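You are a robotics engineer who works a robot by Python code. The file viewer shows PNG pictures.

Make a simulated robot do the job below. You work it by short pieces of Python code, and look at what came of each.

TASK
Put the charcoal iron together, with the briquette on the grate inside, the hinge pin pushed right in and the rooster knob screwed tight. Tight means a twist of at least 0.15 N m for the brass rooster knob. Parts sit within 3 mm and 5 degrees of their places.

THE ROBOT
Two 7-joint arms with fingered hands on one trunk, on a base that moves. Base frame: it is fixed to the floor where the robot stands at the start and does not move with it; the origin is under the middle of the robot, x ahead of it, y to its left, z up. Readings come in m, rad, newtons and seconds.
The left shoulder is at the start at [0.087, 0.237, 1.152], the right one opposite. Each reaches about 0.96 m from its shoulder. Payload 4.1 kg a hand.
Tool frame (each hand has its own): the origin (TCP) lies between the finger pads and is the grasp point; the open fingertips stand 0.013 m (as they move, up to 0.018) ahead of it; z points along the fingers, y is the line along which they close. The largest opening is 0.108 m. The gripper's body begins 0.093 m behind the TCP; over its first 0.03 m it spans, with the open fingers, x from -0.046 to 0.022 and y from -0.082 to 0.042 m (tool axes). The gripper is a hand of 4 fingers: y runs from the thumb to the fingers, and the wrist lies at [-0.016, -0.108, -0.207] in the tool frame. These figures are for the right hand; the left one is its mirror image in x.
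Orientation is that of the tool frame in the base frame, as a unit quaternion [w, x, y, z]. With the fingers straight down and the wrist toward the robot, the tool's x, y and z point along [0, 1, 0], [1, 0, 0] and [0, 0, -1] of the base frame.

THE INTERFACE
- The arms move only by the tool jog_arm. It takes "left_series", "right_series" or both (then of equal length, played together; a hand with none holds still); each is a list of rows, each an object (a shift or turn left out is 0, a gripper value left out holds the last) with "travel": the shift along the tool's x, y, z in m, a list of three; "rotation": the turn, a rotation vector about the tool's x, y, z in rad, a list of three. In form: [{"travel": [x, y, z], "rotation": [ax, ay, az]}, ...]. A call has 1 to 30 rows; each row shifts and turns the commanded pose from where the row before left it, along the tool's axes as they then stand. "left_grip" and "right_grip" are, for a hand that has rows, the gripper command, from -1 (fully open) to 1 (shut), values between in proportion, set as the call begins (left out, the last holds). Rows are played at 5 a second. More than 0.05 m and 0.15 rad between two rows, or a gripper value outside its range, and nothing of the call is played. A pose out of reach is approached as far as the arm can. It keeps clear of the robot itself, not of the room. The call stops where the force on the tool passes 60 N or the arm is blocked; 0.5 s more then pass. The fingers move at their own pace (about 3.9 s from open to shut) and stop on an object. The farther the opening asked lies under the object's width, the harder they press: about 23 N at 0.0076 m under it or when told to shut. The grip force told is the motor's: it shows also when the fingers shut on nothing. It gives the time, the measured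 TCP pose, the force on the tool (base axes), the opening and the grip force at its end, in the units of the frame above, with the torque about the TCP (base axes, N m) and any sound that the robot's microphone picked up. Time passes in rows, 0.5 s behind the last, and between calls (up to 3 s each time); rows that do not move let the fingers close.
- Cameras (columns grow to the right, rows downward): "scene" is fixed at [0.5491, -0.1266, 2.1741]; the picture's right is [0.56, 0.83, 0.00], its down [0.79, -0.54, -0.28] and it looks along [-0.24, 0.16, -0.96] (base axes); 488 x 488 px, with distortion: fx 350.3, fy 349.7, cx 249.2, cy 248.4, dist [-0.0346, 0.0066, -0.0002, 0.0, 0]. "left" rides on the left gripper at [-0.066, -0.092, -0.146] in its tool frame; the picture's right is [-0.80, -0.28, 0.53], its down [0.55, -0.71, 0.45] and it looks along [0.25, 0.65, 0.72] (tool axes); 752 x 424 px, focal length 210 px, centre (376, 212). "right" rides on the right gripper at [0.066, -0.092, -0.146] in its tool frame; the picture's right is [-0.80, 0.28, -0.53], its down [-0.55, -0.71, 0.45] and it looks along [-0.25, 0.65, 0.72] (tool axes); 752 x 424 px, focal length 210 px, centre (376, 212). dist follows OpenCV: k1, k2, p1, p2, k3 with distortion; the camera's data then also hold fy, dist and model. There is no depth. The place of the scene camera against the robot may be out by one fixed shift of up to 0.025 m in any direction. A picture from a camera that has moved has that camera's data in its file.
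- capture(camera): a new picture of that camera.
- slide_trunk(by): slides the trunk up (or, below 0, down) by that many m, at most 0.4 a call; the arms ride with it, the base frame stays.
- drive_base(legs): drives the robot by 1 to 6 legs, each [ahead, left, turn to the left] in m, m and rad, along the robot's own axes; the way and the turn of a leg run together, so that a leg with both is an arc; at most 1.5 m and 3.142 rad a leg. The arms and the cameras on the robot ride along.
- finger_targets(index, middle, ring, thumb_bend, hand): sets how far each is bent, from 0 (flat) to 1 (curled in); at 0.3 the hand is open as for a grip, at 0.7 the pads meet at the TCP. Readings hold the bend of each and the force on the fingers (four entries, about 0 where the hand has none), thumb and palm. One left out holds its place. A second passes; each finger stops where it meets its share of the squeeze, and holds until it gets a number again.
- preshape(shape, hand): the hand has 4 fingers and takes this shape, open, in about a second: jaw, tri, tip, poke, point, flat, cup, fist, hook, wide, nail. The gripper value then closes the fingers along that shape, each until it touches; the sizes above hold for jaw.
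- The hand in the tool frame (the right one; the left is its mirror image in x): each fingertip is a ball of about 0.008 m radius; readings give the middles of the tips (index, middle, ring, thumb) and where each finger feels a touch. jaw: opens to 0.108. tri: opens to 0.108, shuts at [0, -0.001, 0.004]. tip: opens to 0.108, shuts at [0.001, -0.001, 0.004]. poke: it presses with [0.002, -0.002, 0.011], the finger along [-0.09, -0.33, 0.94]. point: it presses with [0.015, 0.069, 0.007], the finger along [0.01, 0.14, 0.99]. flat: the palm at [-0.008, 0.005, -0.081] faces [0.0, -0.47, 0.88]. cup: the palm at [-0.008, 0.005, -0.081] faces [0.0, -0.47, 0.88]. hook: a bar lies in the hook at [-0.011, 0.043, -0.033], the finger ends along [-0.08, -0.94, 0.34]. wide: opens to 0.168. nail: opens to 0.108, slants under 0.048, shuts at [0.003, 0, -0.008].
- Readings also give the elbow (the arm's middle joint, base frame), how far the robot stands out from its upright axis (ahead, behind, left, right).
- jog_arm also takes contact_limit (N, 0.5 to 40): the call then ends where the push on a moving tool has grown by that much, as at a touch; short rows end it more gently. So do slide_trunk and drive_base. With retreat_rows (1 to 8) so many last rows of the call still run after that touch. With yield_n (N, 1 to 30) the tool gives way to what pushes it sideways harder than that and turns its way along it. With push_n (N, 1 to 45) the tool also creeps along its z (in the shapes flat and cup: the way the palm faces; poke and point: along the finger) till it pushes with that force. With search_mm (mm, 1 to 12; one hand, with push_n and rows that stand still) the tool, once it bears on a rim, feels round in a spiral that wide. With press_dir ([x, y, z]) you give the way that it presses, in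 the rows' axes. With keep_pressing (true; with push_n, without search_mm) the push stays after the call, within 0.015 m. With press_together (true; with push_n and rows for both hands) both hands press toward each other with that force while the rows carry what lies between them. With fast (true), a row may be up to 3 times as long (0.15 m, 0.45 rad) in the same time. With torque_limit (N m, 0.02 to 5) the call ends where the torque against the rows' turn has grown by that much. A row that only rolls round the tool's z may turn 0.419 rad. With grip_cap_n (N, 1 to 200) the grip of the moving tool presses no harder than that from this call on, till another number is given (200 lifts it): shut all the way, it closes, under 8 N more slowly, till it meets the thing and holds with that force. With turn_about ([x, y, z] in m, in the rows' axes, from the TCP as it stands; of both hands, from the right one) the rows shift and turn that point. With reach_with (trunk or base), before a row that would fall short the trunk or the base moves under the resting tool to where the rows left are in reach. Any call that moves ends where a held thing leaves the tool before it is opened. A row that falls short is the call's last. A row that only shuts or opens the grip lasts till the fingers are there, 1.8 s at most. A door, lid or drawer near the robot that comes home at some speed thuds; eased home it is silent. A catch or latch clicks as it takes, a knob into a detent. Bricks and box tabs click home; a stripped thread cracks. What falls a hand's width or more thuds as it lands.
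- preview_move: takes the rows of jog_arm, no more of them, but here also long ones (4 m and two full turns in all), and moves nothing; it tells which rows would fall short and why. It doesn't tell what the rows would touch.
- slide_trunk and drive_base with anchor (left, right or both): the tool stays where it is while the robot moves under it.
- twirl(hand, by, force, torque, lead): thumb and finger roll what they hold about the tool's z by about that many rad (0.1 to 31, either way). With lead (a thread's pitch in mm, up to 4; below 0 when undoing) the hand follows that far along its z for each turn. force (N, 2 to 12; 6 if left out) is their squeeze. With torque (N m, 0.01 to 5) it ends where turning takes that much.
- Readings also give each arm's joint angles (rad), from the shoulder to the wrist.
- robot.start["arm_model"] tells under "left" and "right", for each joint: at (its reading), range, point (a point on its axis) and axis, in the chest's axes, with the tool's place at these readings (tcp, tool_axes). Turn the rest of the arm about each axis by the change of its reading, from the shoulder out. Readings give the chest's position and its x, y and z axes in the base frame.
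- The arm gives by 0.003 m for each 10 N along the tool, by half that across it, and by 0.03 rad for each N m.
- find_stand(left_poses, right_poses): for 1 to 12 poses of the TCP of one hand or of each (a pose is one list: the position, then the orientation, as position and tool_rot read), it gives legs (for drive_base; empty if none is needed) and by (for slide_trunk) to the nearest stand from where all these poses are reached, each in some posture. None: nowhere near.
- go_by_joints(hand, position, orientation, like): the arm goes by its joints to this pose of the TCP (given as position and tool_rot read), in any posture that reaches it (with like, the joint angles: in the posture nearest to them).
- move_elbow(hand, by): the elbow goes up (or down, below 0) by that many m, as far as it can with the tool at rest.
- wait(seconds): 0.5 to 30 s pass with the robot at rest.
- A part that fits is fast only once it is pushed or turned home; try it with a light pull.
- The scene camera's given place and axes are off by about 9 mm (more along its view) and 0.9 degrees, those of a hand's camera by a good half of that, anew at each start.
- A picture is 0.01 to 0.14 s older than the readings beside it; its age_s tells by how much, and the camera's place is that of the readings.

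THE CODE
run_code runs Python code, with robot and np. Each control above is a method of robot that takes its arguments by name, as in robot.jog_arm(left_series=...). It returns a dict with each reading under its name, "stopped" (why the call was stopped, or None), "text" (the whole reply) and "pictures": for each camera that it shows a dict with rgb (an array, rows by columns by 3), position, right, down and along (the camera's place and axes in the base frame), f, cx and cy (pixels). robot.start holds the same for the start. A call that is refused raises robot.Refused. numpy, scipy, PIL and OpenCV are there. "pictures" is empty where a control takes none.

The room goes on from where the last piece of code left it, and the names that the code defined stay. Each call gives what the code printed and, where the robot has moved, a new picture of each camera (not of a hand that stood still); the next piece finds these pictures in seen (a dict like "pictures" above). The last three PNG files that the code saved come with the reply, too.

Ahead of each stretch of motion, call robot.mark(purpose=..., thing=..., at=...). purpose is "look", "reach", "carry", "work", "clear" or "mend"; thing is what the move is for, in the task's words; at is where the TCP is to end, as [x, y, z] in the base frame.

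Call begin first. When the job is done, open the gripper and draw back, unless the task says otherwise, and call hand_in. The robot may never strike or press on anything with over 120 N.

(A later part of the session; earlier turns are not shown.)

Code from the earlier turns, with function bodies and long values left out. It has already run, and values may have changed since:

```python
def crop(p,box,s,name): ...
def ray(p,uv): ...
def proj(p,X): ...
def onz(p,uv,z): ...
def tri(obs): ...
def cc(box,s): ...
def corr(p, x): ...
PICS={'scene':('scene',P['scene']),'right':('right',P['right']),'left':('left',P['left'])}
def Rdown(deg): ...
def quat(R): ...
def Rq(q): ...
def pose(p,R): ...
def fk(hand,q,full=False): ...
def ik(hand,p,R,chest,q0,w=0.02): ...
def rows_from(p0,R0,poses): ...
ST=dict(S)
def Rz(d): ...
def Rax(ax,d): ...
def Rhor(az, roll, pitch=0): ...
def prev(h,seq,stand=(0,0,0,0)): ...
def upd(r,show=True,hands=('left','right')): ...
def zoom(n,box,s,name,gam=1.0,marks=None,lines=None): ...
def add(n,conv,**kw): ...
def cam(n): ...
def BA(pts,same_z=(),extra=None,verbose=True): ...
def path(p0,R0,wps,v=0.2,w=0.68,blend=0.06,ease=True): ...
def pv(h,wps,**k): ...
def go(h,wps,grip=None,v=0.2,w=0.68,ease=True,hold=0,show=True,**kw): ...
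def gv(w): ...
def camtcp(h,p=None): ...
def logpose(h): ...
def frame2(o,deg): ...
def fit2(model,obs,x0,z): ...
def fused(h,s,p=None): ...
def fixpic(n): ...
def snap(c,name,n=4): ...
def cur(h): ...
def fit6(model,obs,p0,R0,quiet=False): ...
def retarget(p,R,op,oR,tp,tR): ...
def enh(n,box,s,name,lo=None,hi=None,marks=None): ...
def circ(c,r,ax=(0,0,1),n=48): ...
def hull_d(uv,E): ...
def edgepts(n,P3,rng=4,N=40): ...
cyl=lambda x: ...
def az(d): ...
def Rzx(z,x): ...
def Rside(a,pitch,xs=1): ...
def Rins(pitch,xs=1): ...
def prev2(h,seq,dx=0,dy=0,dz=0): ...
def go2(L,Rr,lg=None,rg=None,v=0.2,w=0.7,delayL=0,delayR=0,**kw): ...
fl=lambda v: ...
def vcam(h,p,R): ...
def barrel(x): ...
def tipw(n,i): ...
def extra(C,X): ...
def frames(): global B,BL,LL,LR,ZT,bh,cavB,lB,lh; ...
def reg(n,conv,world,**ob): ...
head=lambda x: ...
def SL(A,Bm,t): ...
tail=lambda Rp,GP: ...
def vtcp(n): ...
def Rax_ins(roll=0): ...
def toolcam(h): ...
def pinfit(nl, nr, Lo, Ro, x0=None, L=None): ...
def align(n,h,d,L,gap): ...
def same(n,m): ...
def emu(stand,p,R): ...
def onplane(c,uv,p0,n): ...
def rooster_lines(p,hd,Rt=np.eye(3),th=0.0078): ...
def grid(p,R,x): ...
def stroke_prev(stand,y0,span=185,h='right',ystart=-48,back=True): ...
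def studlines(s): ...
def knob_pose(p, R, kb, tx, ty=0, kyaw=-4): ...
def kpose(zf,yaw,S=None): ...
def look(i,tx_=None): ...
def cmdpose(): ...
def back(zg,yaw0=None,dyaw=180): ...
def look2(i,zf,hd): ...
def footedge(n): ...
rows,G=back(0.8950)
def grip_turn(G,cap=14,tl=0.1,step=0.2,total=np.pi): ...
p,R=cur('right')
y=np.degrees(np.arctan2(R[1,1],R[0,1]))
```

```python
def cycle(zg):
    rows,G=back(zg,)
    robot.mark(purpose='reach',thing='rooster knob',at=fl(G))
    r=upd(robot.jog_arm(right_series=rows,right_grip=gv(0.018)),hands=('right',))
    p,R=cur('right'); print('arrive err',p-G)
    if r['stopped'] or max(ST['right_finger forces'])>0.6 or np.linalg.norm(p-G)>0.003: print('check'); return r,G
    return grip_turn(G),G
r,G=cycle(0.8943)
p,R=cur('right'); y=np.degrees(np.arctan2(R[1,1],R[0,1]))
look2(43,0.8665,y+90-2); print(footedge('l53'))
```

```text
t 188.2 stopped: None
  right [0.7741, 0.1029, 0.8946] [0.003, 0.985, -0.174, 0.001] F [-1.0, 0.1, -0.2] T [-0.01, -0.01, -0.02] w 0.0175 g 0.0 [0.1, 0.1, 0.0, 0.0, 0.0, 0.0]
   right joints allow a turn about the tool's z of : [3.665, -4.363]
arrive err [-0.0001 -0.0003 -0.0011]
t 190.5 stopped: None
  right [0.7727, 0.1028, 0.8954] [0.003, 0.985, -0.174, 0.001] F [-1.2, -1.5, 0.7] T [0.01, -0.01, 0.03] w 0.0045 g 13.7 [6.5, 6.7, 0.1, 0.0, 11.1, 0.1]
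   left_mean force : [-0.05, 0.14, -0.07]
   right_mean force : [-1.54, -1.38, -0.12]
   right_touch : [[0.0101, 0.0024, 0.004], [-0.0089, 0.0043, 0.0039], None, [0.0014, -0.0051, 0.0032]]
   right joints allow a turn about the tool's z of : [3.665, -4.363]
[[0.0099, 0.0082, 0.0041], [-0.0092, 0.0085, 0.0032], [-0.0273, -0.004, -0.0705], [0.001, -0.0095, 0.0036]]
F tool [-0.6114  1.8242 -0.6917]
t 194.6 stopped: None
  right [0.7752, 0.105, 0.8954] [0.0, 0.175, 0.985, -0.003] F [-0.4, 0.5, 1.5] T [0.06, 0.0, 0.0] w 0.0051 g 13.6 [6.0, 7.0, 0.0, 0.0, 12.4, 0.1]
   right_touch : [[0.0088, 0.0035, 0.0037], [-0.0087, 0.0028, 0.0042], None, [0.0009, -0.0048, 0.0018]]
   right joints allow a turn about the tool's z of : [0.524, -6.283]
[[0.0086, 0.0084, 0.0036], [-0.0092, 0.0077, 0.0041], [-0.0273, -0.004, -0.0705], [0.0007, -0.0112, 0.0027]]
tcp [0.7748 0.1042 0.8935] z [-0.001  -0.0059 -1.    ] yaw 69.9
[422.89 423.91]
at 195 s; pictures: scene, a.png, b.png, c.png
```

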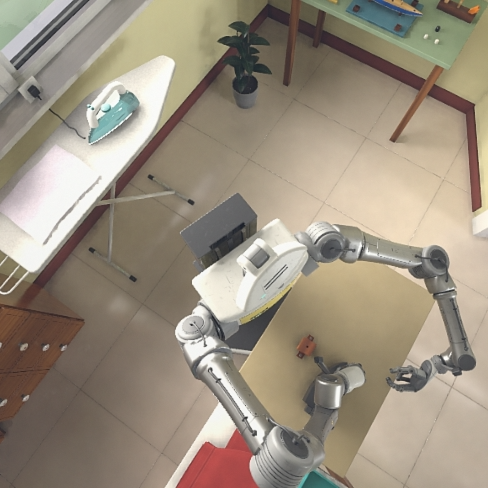

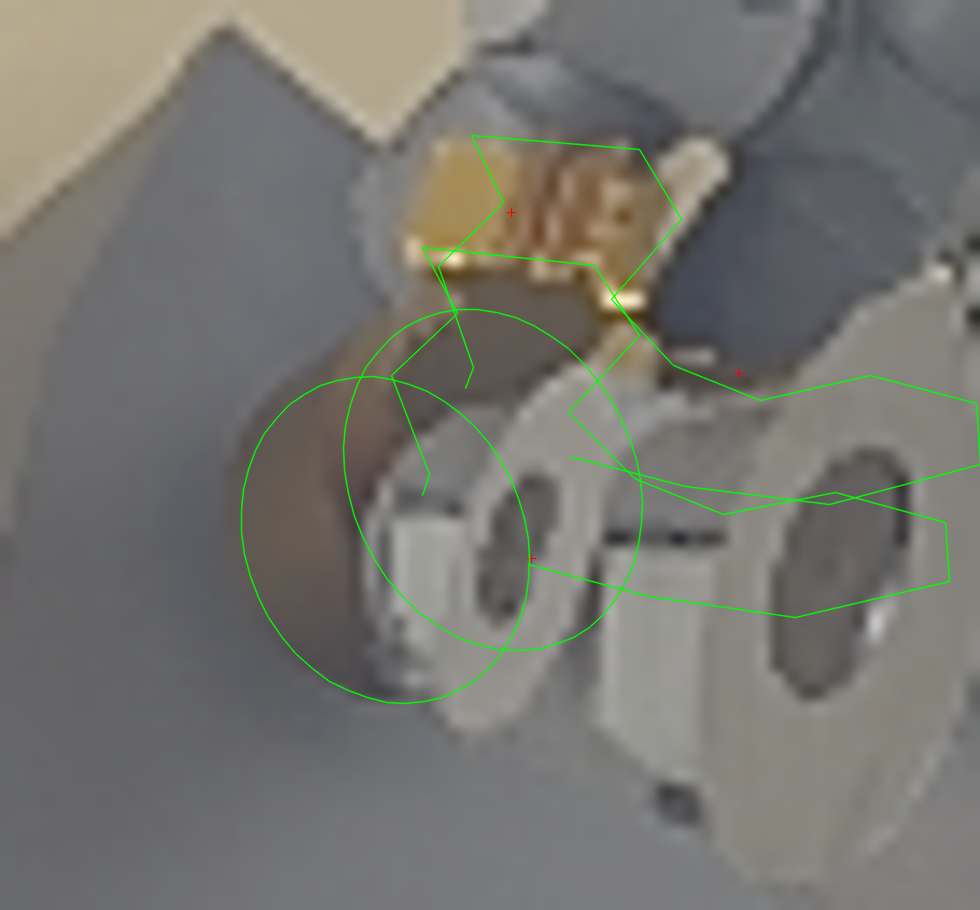

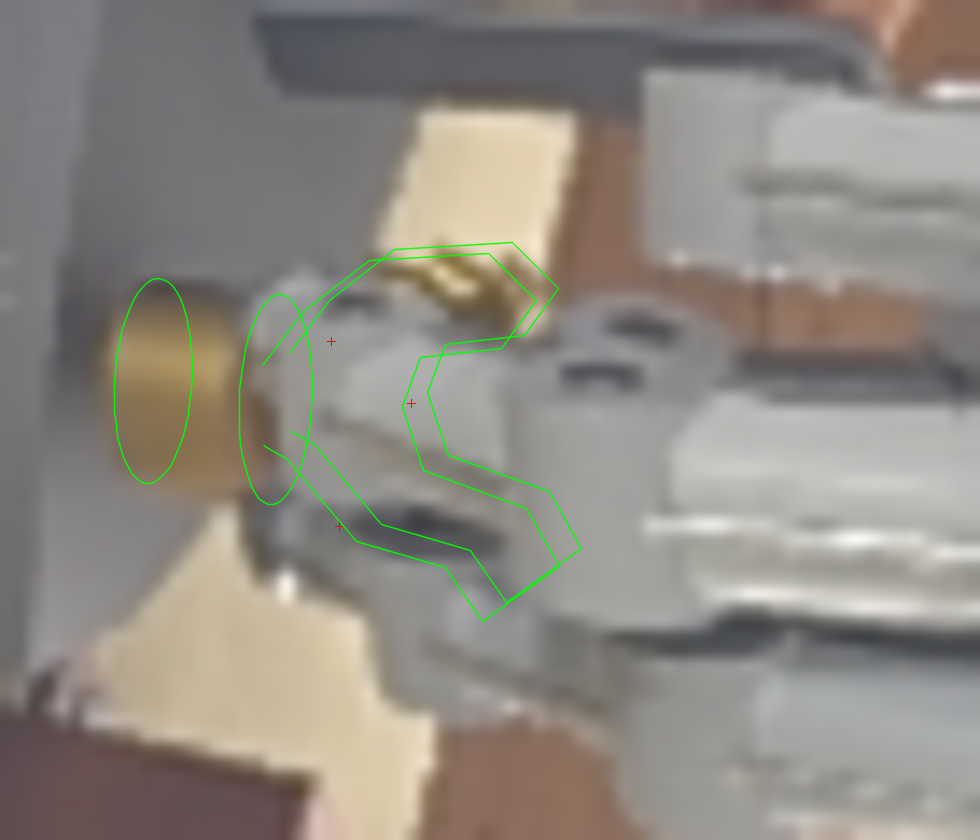

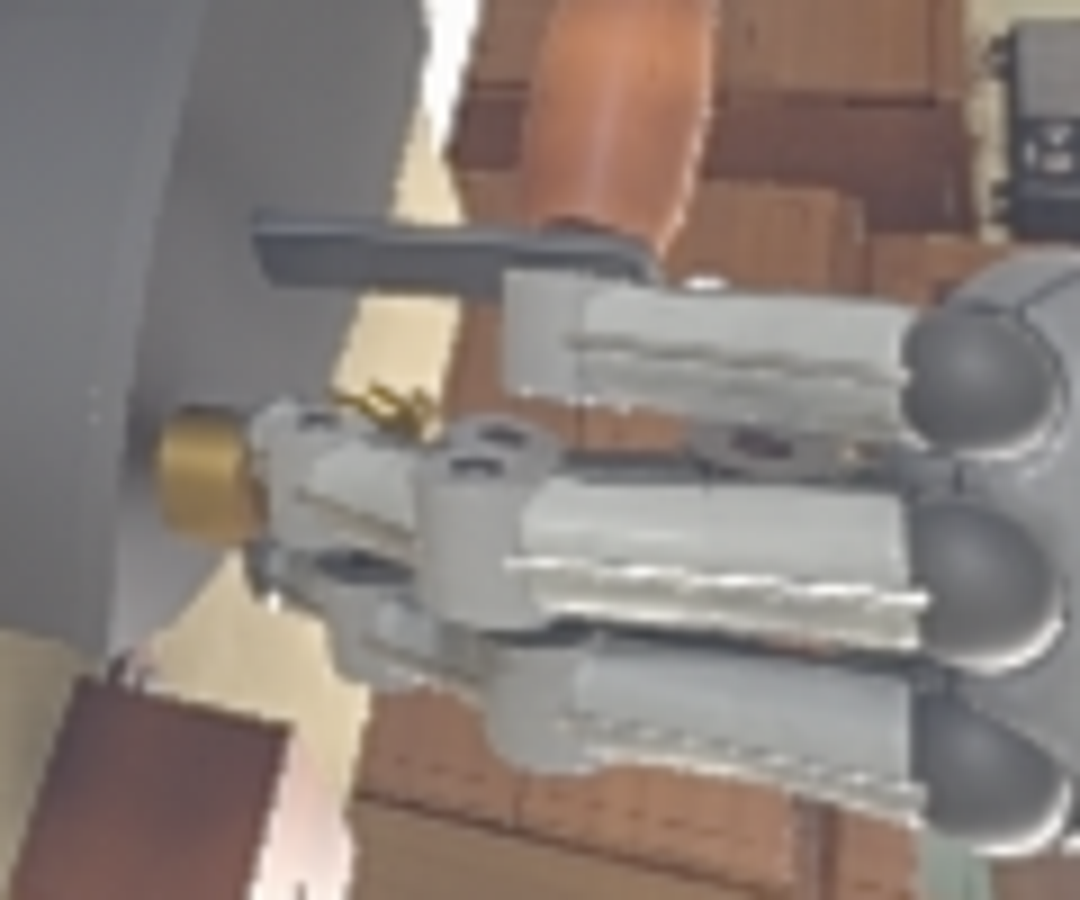

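```python
r,G=cycle(0.8938)
p,R=cur('right'); y=np.degrees(np.arctan2(R[1,1],R[0,1]))
look2(44,0.866,y-90-2); print(footedge('l54'))
```

```text
t 200.1 stopped: None
  right [0.7739, 0.1015, 0.8947] [0.001, 0.985, -0.175, 0.0] F [0.8, -0.2, 0.3] T [-0.01, 0.03, -0.02] w 0.0193 g 0.1 [0.0, 0.0, 0.0, 0.0, 0.1, 0.1]
   right joints allow a turn about the tool's z of : [3.665, -4.538]
arrive err [-0.0005 -0.001  -0.0002]
t 202.4 stopped: None
  right [0.7727, 0.1034, 0.8932] [0.002, 0.985, -0.174, -0.001] F [-2.1, -2.1, 0.3] T [-0.02, -0.01, 0.04] w 0.0039 g 14.1 [6.4, 6.7, 0.0, 0.1, 11.2, 0.1]
   left_mean force : [0.12, -0.1, -0.01]
   right_mean force : [-1.19, -1.37, -0.13]
   right_touch : [[0.0101, 0.0035, 0.0042], [-0.009, 0.003, 0.0044], None, [0.0005, -0.0049, 0.003]]
   right joints allow a turn about the tool's z of : [3.665, -4.538]
[[0.0105, 0.0086, 0.0038], [-0.0105, 0.0076, 0.0037], [-0.0275, -0.0043, -0.0702], [0.0008, -0.0115, 0.0031]]
F tool [-1.248   2.6954 -0.2951]
t 206.5 stopped: None
  right [0.7757, 0.1046, 0.8939] [-0.002, 0.178, 0.984, 0.002] F [1.4, 3.9, 0.5] T [0.06, -0.04, 0.03] w 0.0049 g 13.8 [6.7, 7.8, 0.0, 0.0, 10.7, 0.1]
   right_touch : [[0.0102, 0.0024, 0.0039], [-0.01, 0.0024, 0.0039], None, [0.0013, -0.0051, 0.0035]]
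   right joints allow a turn about the tool's z of : [0.524, -6.283]
[[0.0105, 0.0086, 0.0038], [-0.011, 0.0078, 0.0038], [-0.0283, -0.0058, -0.0715], [0.0008, -0.0115, 0.0031]]
tcp [0.7755 0.1041 0.8932] z [-0.0032  0.0046 -1.    ] yaw 69.5
[422.69 424.45]
at 206 s; pictures: scene, a.png, b.png, c.png
```

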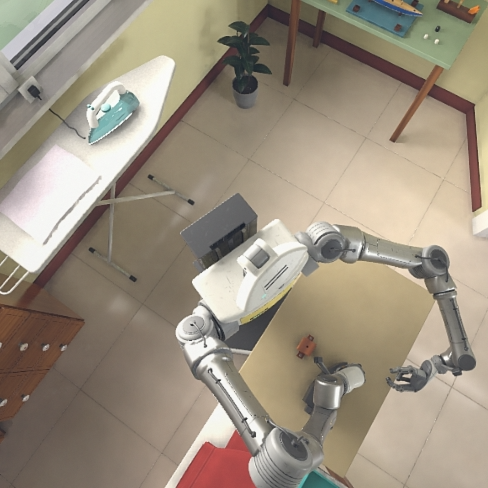

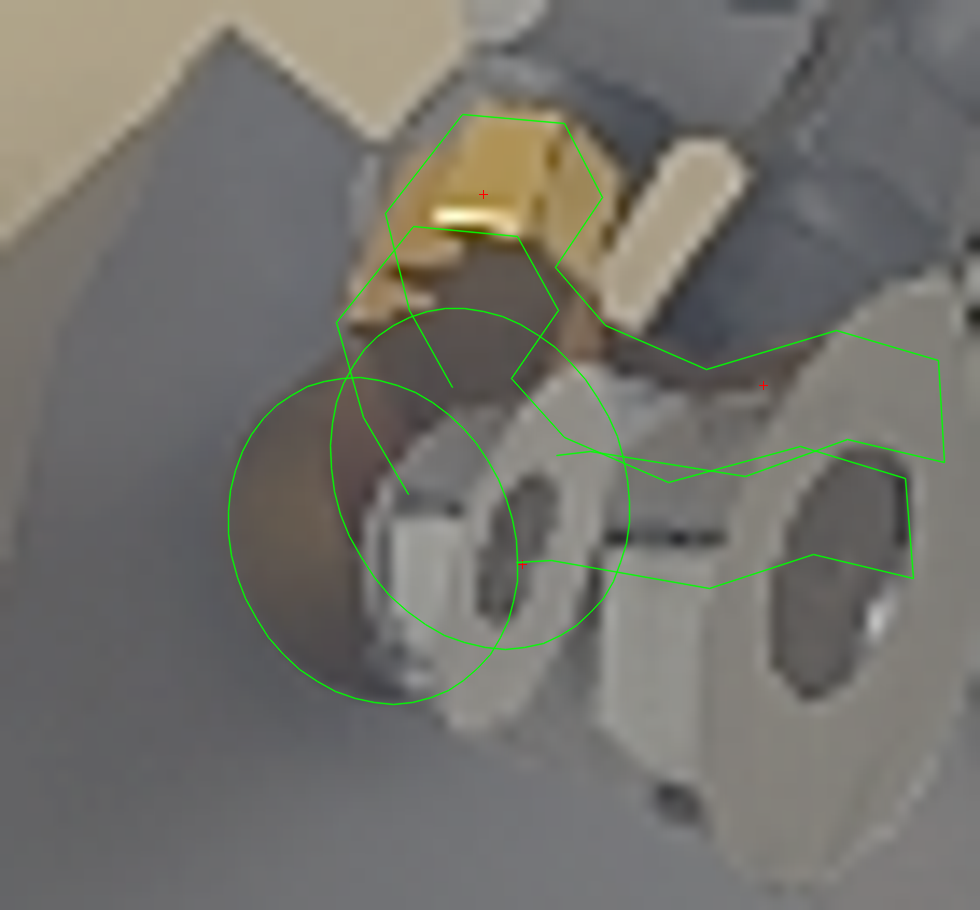

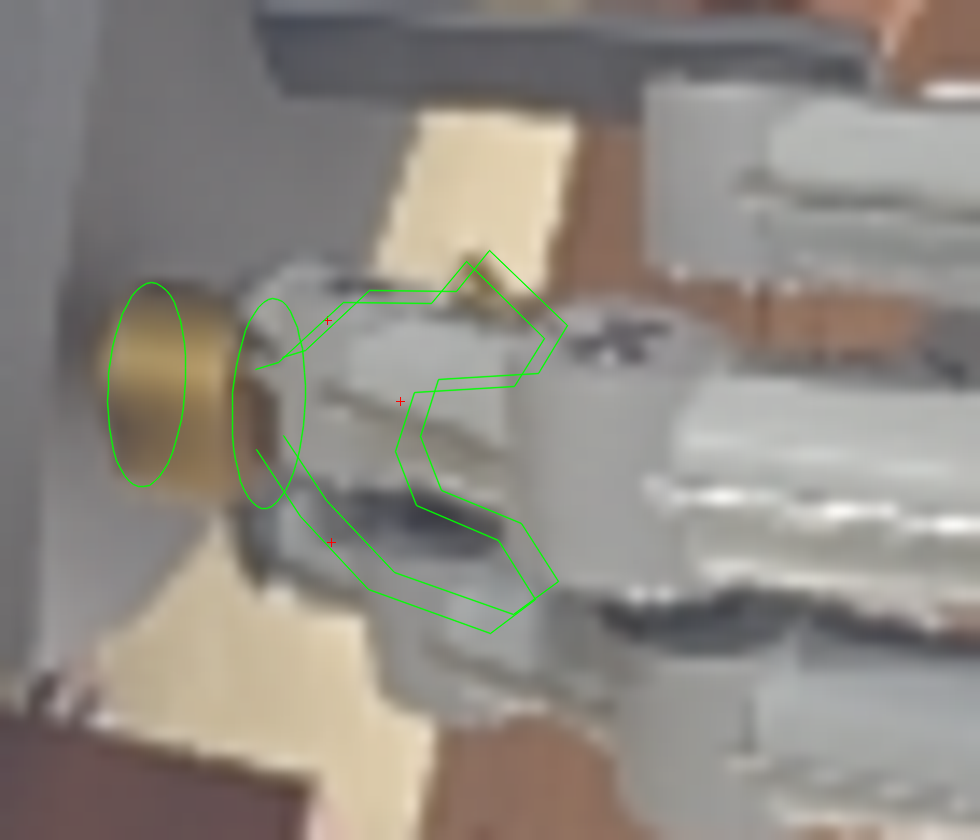

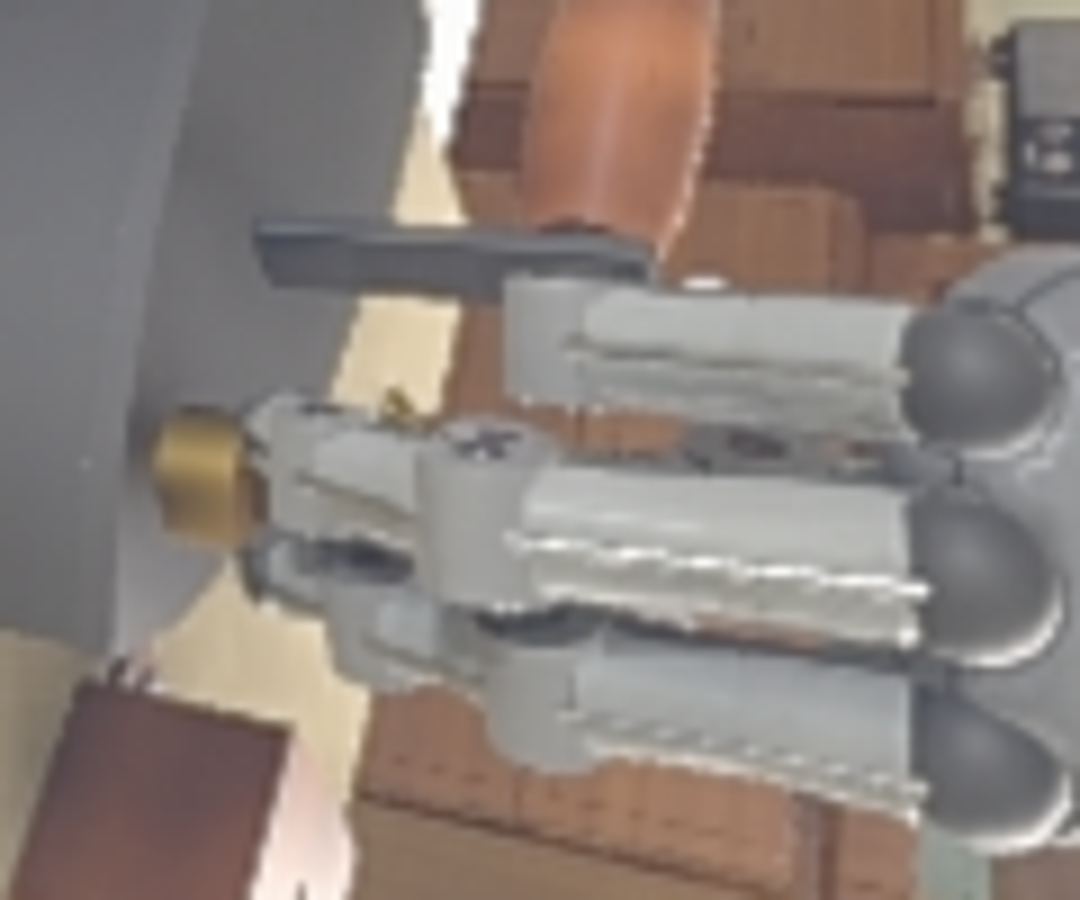

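```python
AX=np.array([0.7743,0.1024,0])
def cycle(zg,**k):
    rows,G=back(zg,)
    robot.mark(purpose='reach',thing='rooster knob',at=fl(G))
    r=upd(robot.jog_arm(right_series=rows,right_grip=gv(0.018)),hands=('right',))
    p,R=cur('right'); print('arrive err',p-G)
    if r['stopped'] or max(ST['right_finger forces'])>0.6 or np.linalg.norm(p-G)>0.003: print('check'); return r,G
    return grip_turn(G,**k),G
r,G=cycle(0.8934,step=0.15)
p,R=cur('right'); y=np.degrees(np.arctan2(R[1,1],R[0,1]))
look2(45,0.8657,y+90-2); print(footedge('l55'))
```

```text
t 211.8 stopped: None
  right [0.7734, 0.1005, 0.8947] [0.002, 0.985, -0.175, 0.002] F [-0.1, 0.4, 0.4] T [0.02, 0.0, -0.01] w 0.0193 g 0.1 [0.1, 0.0, 0.0, 0.1, 0.0, 0.1]
   right joints allow a turn about the tool's z of : [3.665, -4.538]
arrive err [-0.0014 -0.0015 -0.0001]
t 213.3 stopped: None
  right [0.7736, 0.1018, 0.8929] [0.002, 0.985, -0.175, 0.002] F [-0.2, -0.4, 0.6] T [0.01, -0.01, -0.01] w 0.0019 g 13.6 [7.4, 6.3, 0.0, 0.0, 14.0, 0.1]
   left_mean force : [0.05, 0.04, 0.12]
   right_mean force : [-0.33, 0.21, 0.46]
   right_touch : [[0.0099, 0.0032, 0.0046], [-0.0098, 0.0033, 0.0034], None, [-0.0003, -0.0048, 0.0032]]
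   right joints allow a turn about the tool's z of : [3.665, -4.538]
[[0.0099, 0.0078, 0.004], [-0.0088, 0.0084, 0.0035], [-0.0275, -0.0064, -0.0645], [0.0011, -0.0108, 0.0027]]
F tool [-0.0472  0.4464 -0.5988]
t 218.4 stopped: None
  right [0.775, 0.1042, 0.8919] [0.002, 0.176, 0.984, 0.001] F [0.7, 2.4, 2.2] T [0.02, 0.0, 0.04] w 0.0006 g 14.3 [8.2, 7.3, 0.0, 0.0, 12.9, 0.0]
   right_touch : [[0.0103, 0.0032, 0.0048], [-0.01, 0.0029, 0.0044], None, [0.0005, -0.0055, 0.0042]]
   right joints allow a turn about the tool's z of : [0.524, -6.283]
[[0.0106, 0.0082, 0.0048], [-0.0101, 0.0088, 0.0036], [-0.0276, -0.0039, -0.0705], [0.001, -0.0103, 0.0039]]
tcp [0.7745 0.1037 0.892 ] z [ 0.0043  0.0013 -1.    ] yaw 69.7
[422.   423.66]
at 218 s; pictures: scene, right, a.png, b.png, c.png
```

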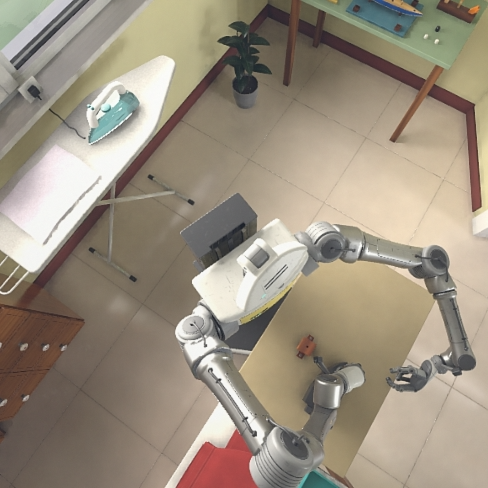

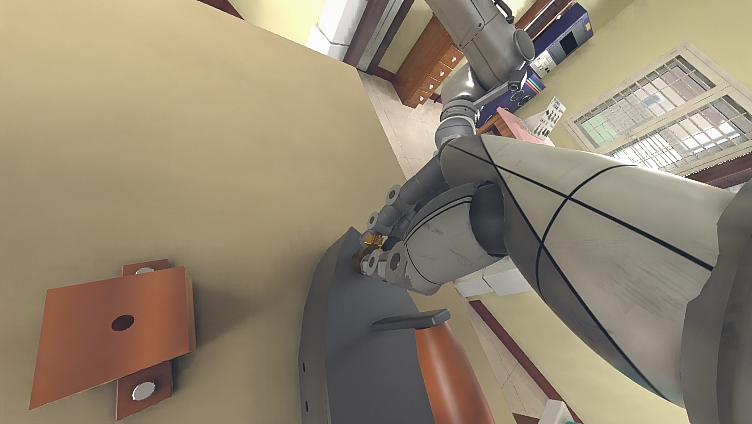

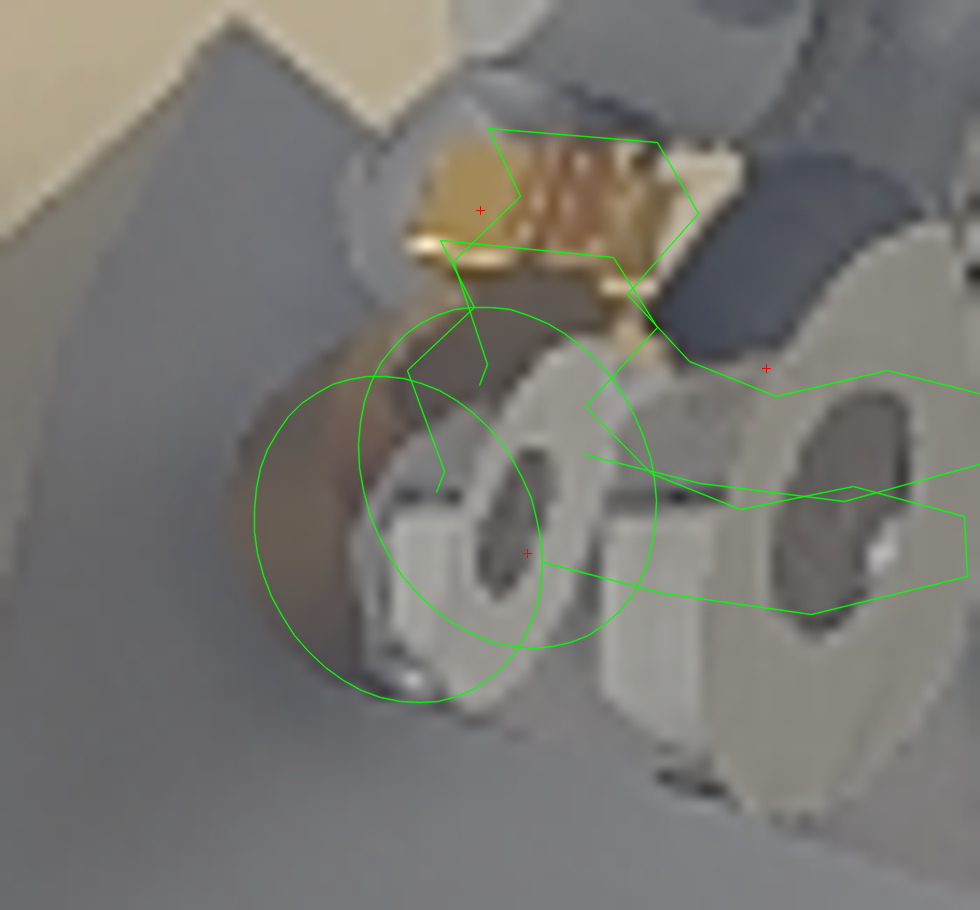

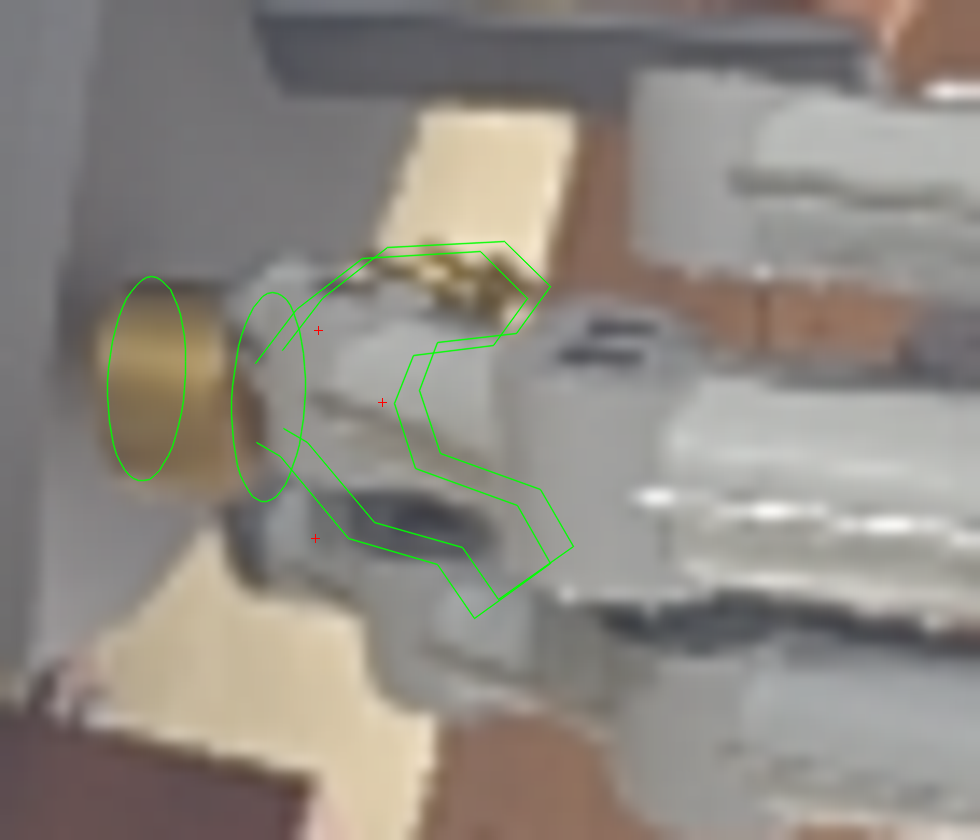

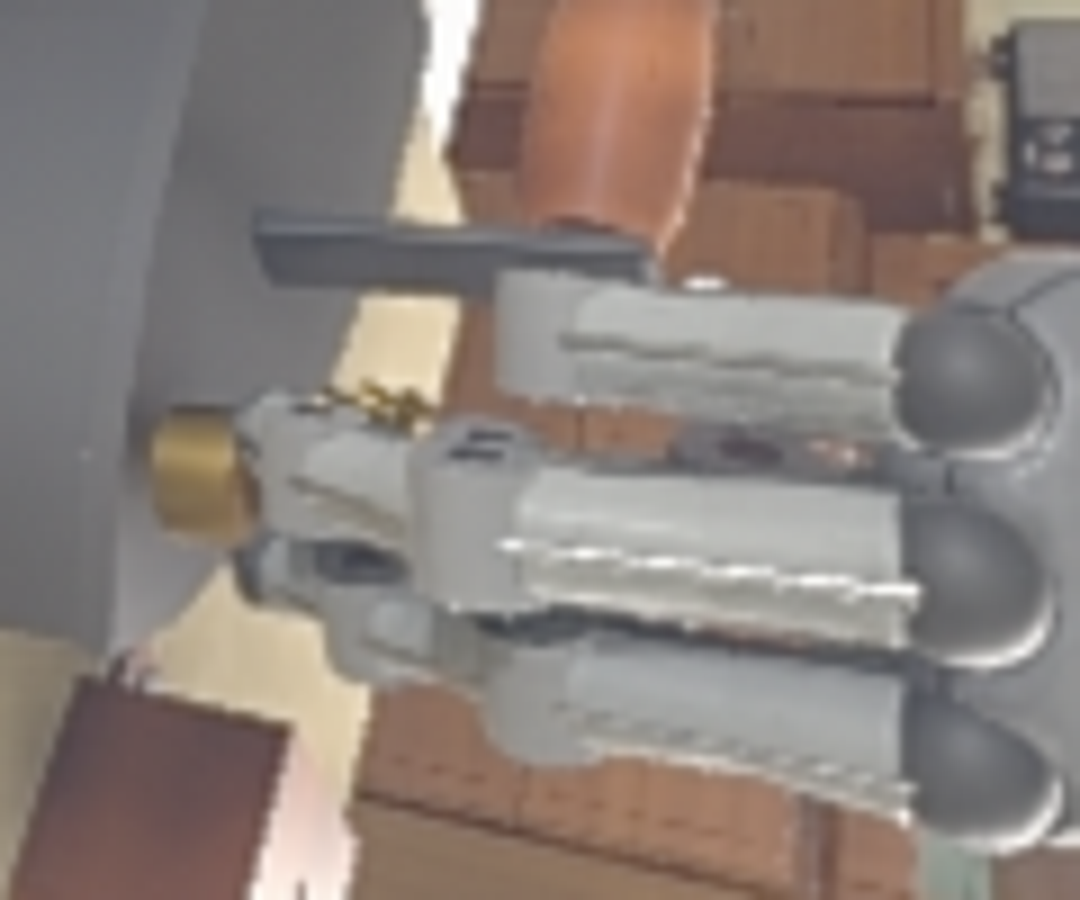

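```python
r,G=cycle(0.8928,step=0.15)
p,R=cur('right'); y=np.degrees(np.arctan2(R[1,1],R[0,1]))
look2(46,0.865,y-90-2); print(footedge('l56'))
```

```text
t 223.8 stopped: None
  right [0.7735, 0.1014, 0.8933] [0.005, 0.984, -0.176, 0.003] F [-1.3, 0.1, -0.4] T [0.01, -0.02, 0.01] w 0.0167 g 0.0 [0.0, 0.0, 0.1, 0.1, 0.0, 0.0]
   right joints allow a turn about the tool's z of : [3.665, -4.363]
arrive err [-0.0003 -0.0007 -0.0001]
t 226.1 stopped: None
  right [0.7743, 0.103, 0.8929] [0.005, 0.984, -0.176, 0.001] F [2.4, 1.4, 0.6] T [-0.02, -0.02, 0.05] w 0.0025 g 13.7 [6.7, 5.7, 0.0, 0.0, 13.8, 0.1]
   left_mean force : [0.26, 0.02, 0.1]
   right_mean force : [1.52, 0.77, -0.15]
   right_touch : [[0.0098, 0.0036, 0.004], [-0.0097, 0.0045, 0.0039], None, [0.0009, -0.0049, 0.0038]]
   right joints allow a turn about the tool's z of : [3.665, -4.363]
[[0.0094, 0.0089, 0.0045], [-0.0101, 0.0088, 0.0042], [-0.0274, -0.003, -0.0705], [0.001, -0.0095, 0.0025]]
F tool [ 1.7705 -2.1398 -0.6053]
t 228.8 stopped: stopped in row 10 (right hand): the torque grew by the amount asked; the commanded pose is now the measured one
  right [0.7741, 0.1033, 0.8929] [0.004, 0.716, -0.698, 0.004] F [-0.2, 1.0, -0.2] T [0.0, -0.02, 0.15] w 0.0025 g 13.9 [4.3, 8.8, 0.0, 0.1, 13.2, 0.0]
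   right_touch : [[0.0081, 0.0012, 0.0047], [-0.0105, 0.0063, 0.003], None, [0.0015, -0.0046, 0.0035]]
   right joints allow a turn about the tool's z of : [2.443, -5.236]
   stopped in row 10 (right hand) : the torque grew by the amount asked; the commanded pose is now the measured one
[[0.0099, 0.0065, 0.0046], [-0.0086, 0.0109, 0.0044], [-0.0274, -0.003, -0.0705], [0.0007, -0.0109, 0.0039]]
tcp [0.774  0.1031 0.8922] z [ 0.0001 -0.0113 -0.9999] yaw -178.5
[422.06 423.34]
at 229 s; pictures: scene, right, a.png, b.png, c.png
```

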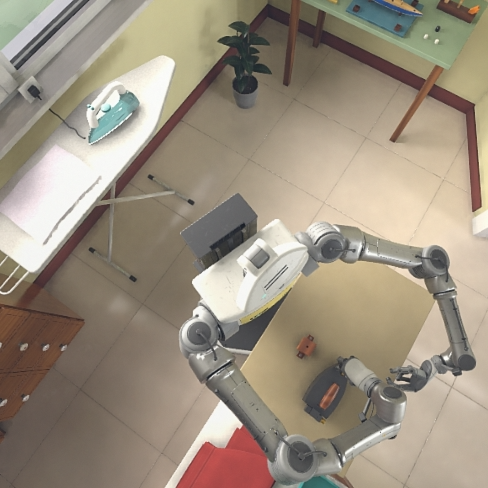

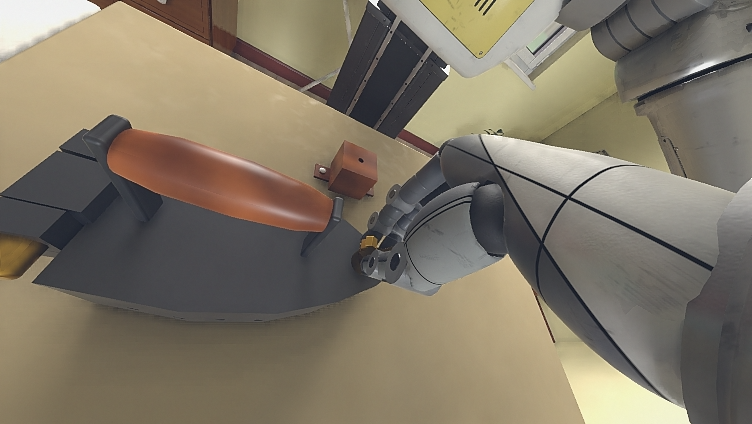

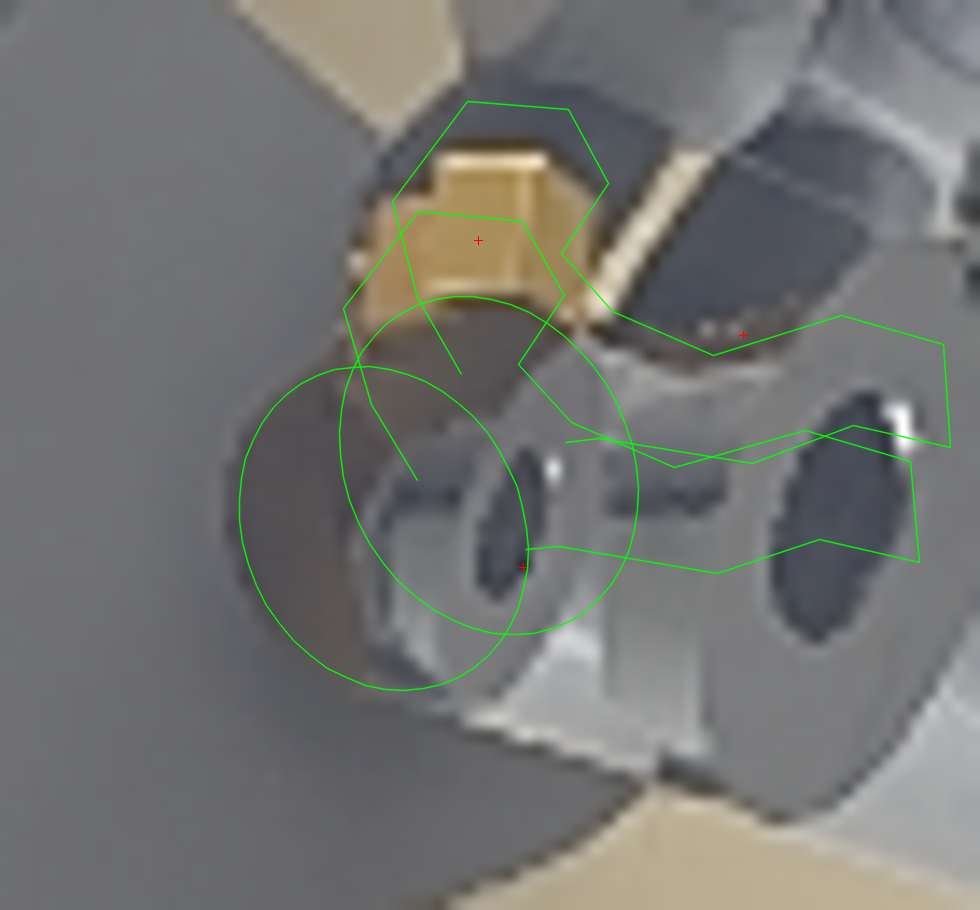

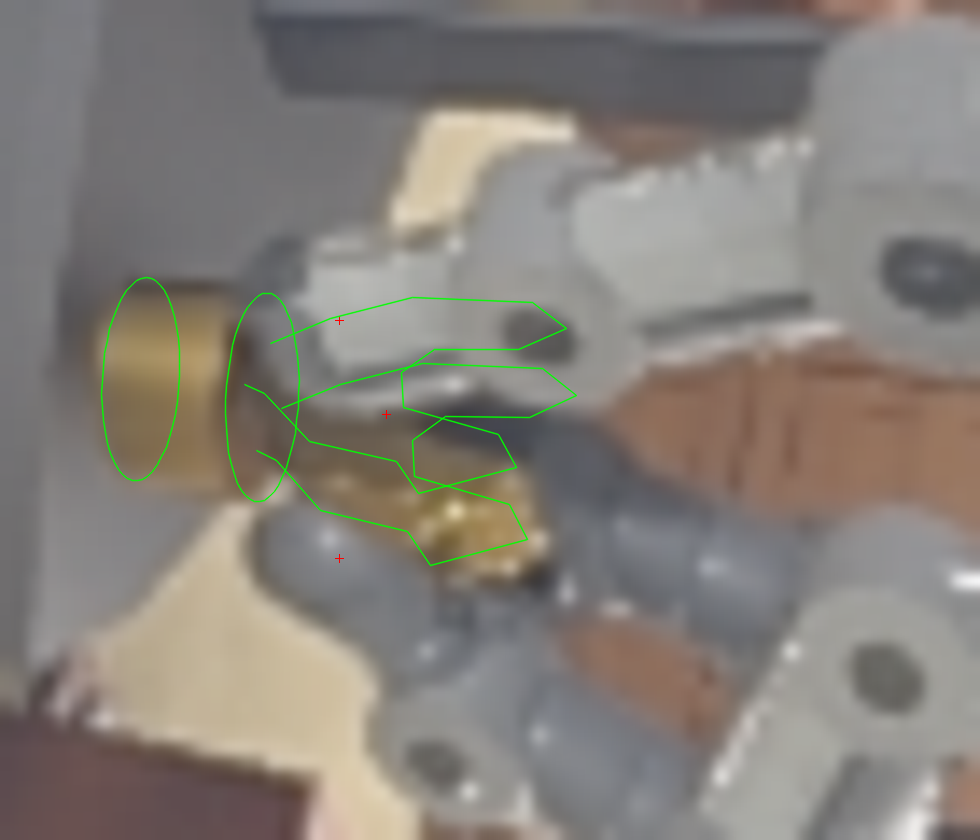

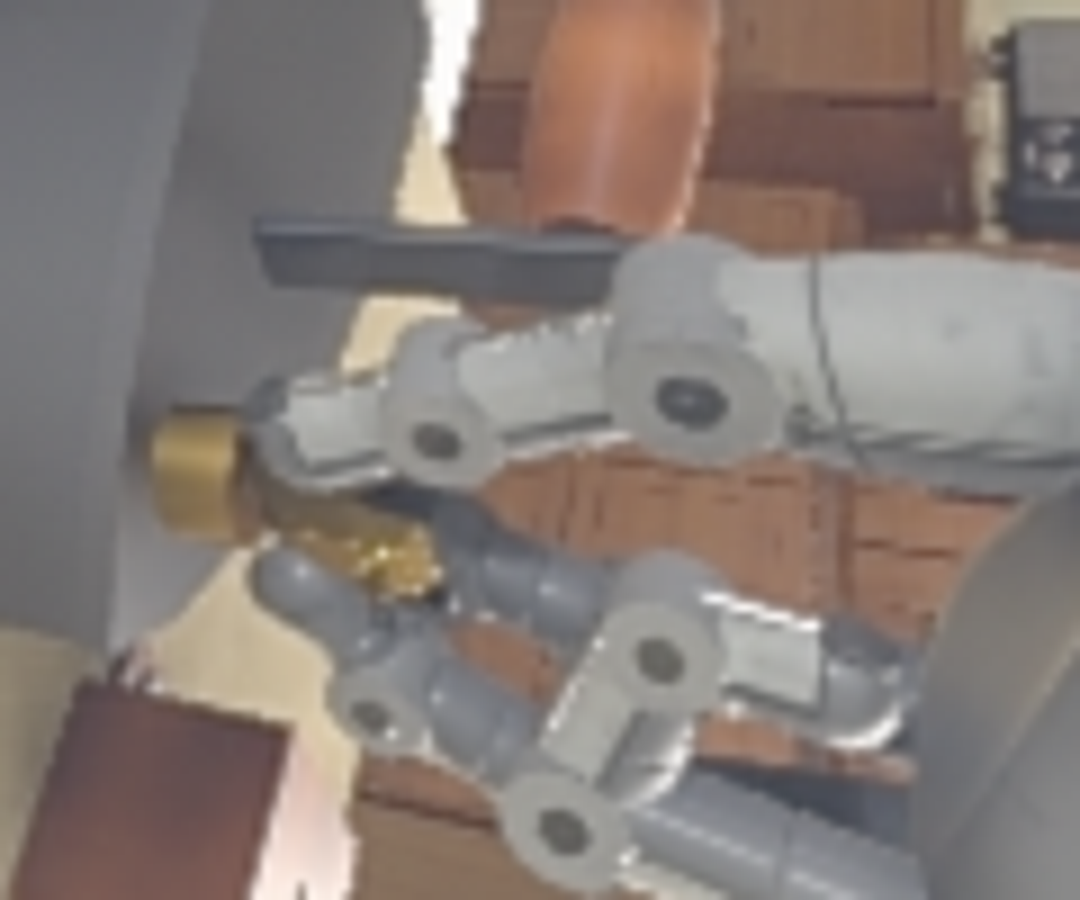

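```python
r=upd(robot.jog_arm(right_series=[{}]*2,right_grip=1.0,grip_cap_n=200),hands=('right',))
print(ST['right_fingertips'])
T0=ST['right_ft_torque'][2]
if T0<0.22:
    r=upd(robot.jog_arm(right_series=[dict(rotation=[0,0,0.03])]*5,torque_limit=max(0.04,0.22-T0),turn_about=[-0.0002,-0.0005,0]),hands=('right',))
    print(ST['right_fingertips'])
p,R=cur('right'); y=np.degrees(np.arctan2(R[1,1],R[0,1]))
look2(47,0.865,y-90+14); print(footedge('l57'))
```

```text
t 229.7 stopped: None
  right [0.7745, 0.1035, 0.8914] [0.003, 0.716, -0.698, 0.005] F [2.3, 2.2, 0.2] T [-0.1, -0.06, -0.05] w 0.0026 g 22.8 [11.5, 12.8, 0.1, 0.1, 19.7, 0.1]
   left_mean force : [0.12, 0.0, 0.31]
   right_mean force : [1.6, 0.73, -0.01]
   right_touch : [[0.0099, 0.0027, 0.0046], [-0.0102, 0.0068, 0.0009], None, [0.0022, -0.0033, 0.0025]]
   right joints allow a turn about the tool's z of : [2.443, -5.236]
[[0.01, 0.008, 0.0037], [-0.0156, 0.0081, 0.003], [-0.0274, -0.003, -0.0705], [0.0006, -0.009, 0.0025]]
t 231.2 stopped: None
  right [0.7744, 0.104, 0.8909] [0.0, -0.661, 0.75, -0.005] F [1.1, 6.8, 0.5] T [-0.01, 0.03, -0.09] w 0.0009 g 22.8 [14.0, 5.0, 0.0, 0.0, 17.5, 0.0]
   right_touch : [[0.0106, 0.0036, 0.0058], [-0.0047, 0.0032, -0.0013], None, [0.0033, -0.0012, 0.0012]]
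   right joints allow a turn about the tool's z of : [2.269, -5.411]
[[0.0127, 0.0081, 0.0052], [-0.0098, 0.004, 0.0017], [-0.0274, -0.003, -0.0705], [0.001, -0.0067, 0.0022]]
tcp [0.7743 0.1044 0.8911] z [ 0.0066 -0.0075 -0.9999] yaw 172.8
[424.34 425.51]
at 231 s; pictures: scene, right, a.png, b.png, c.png
```

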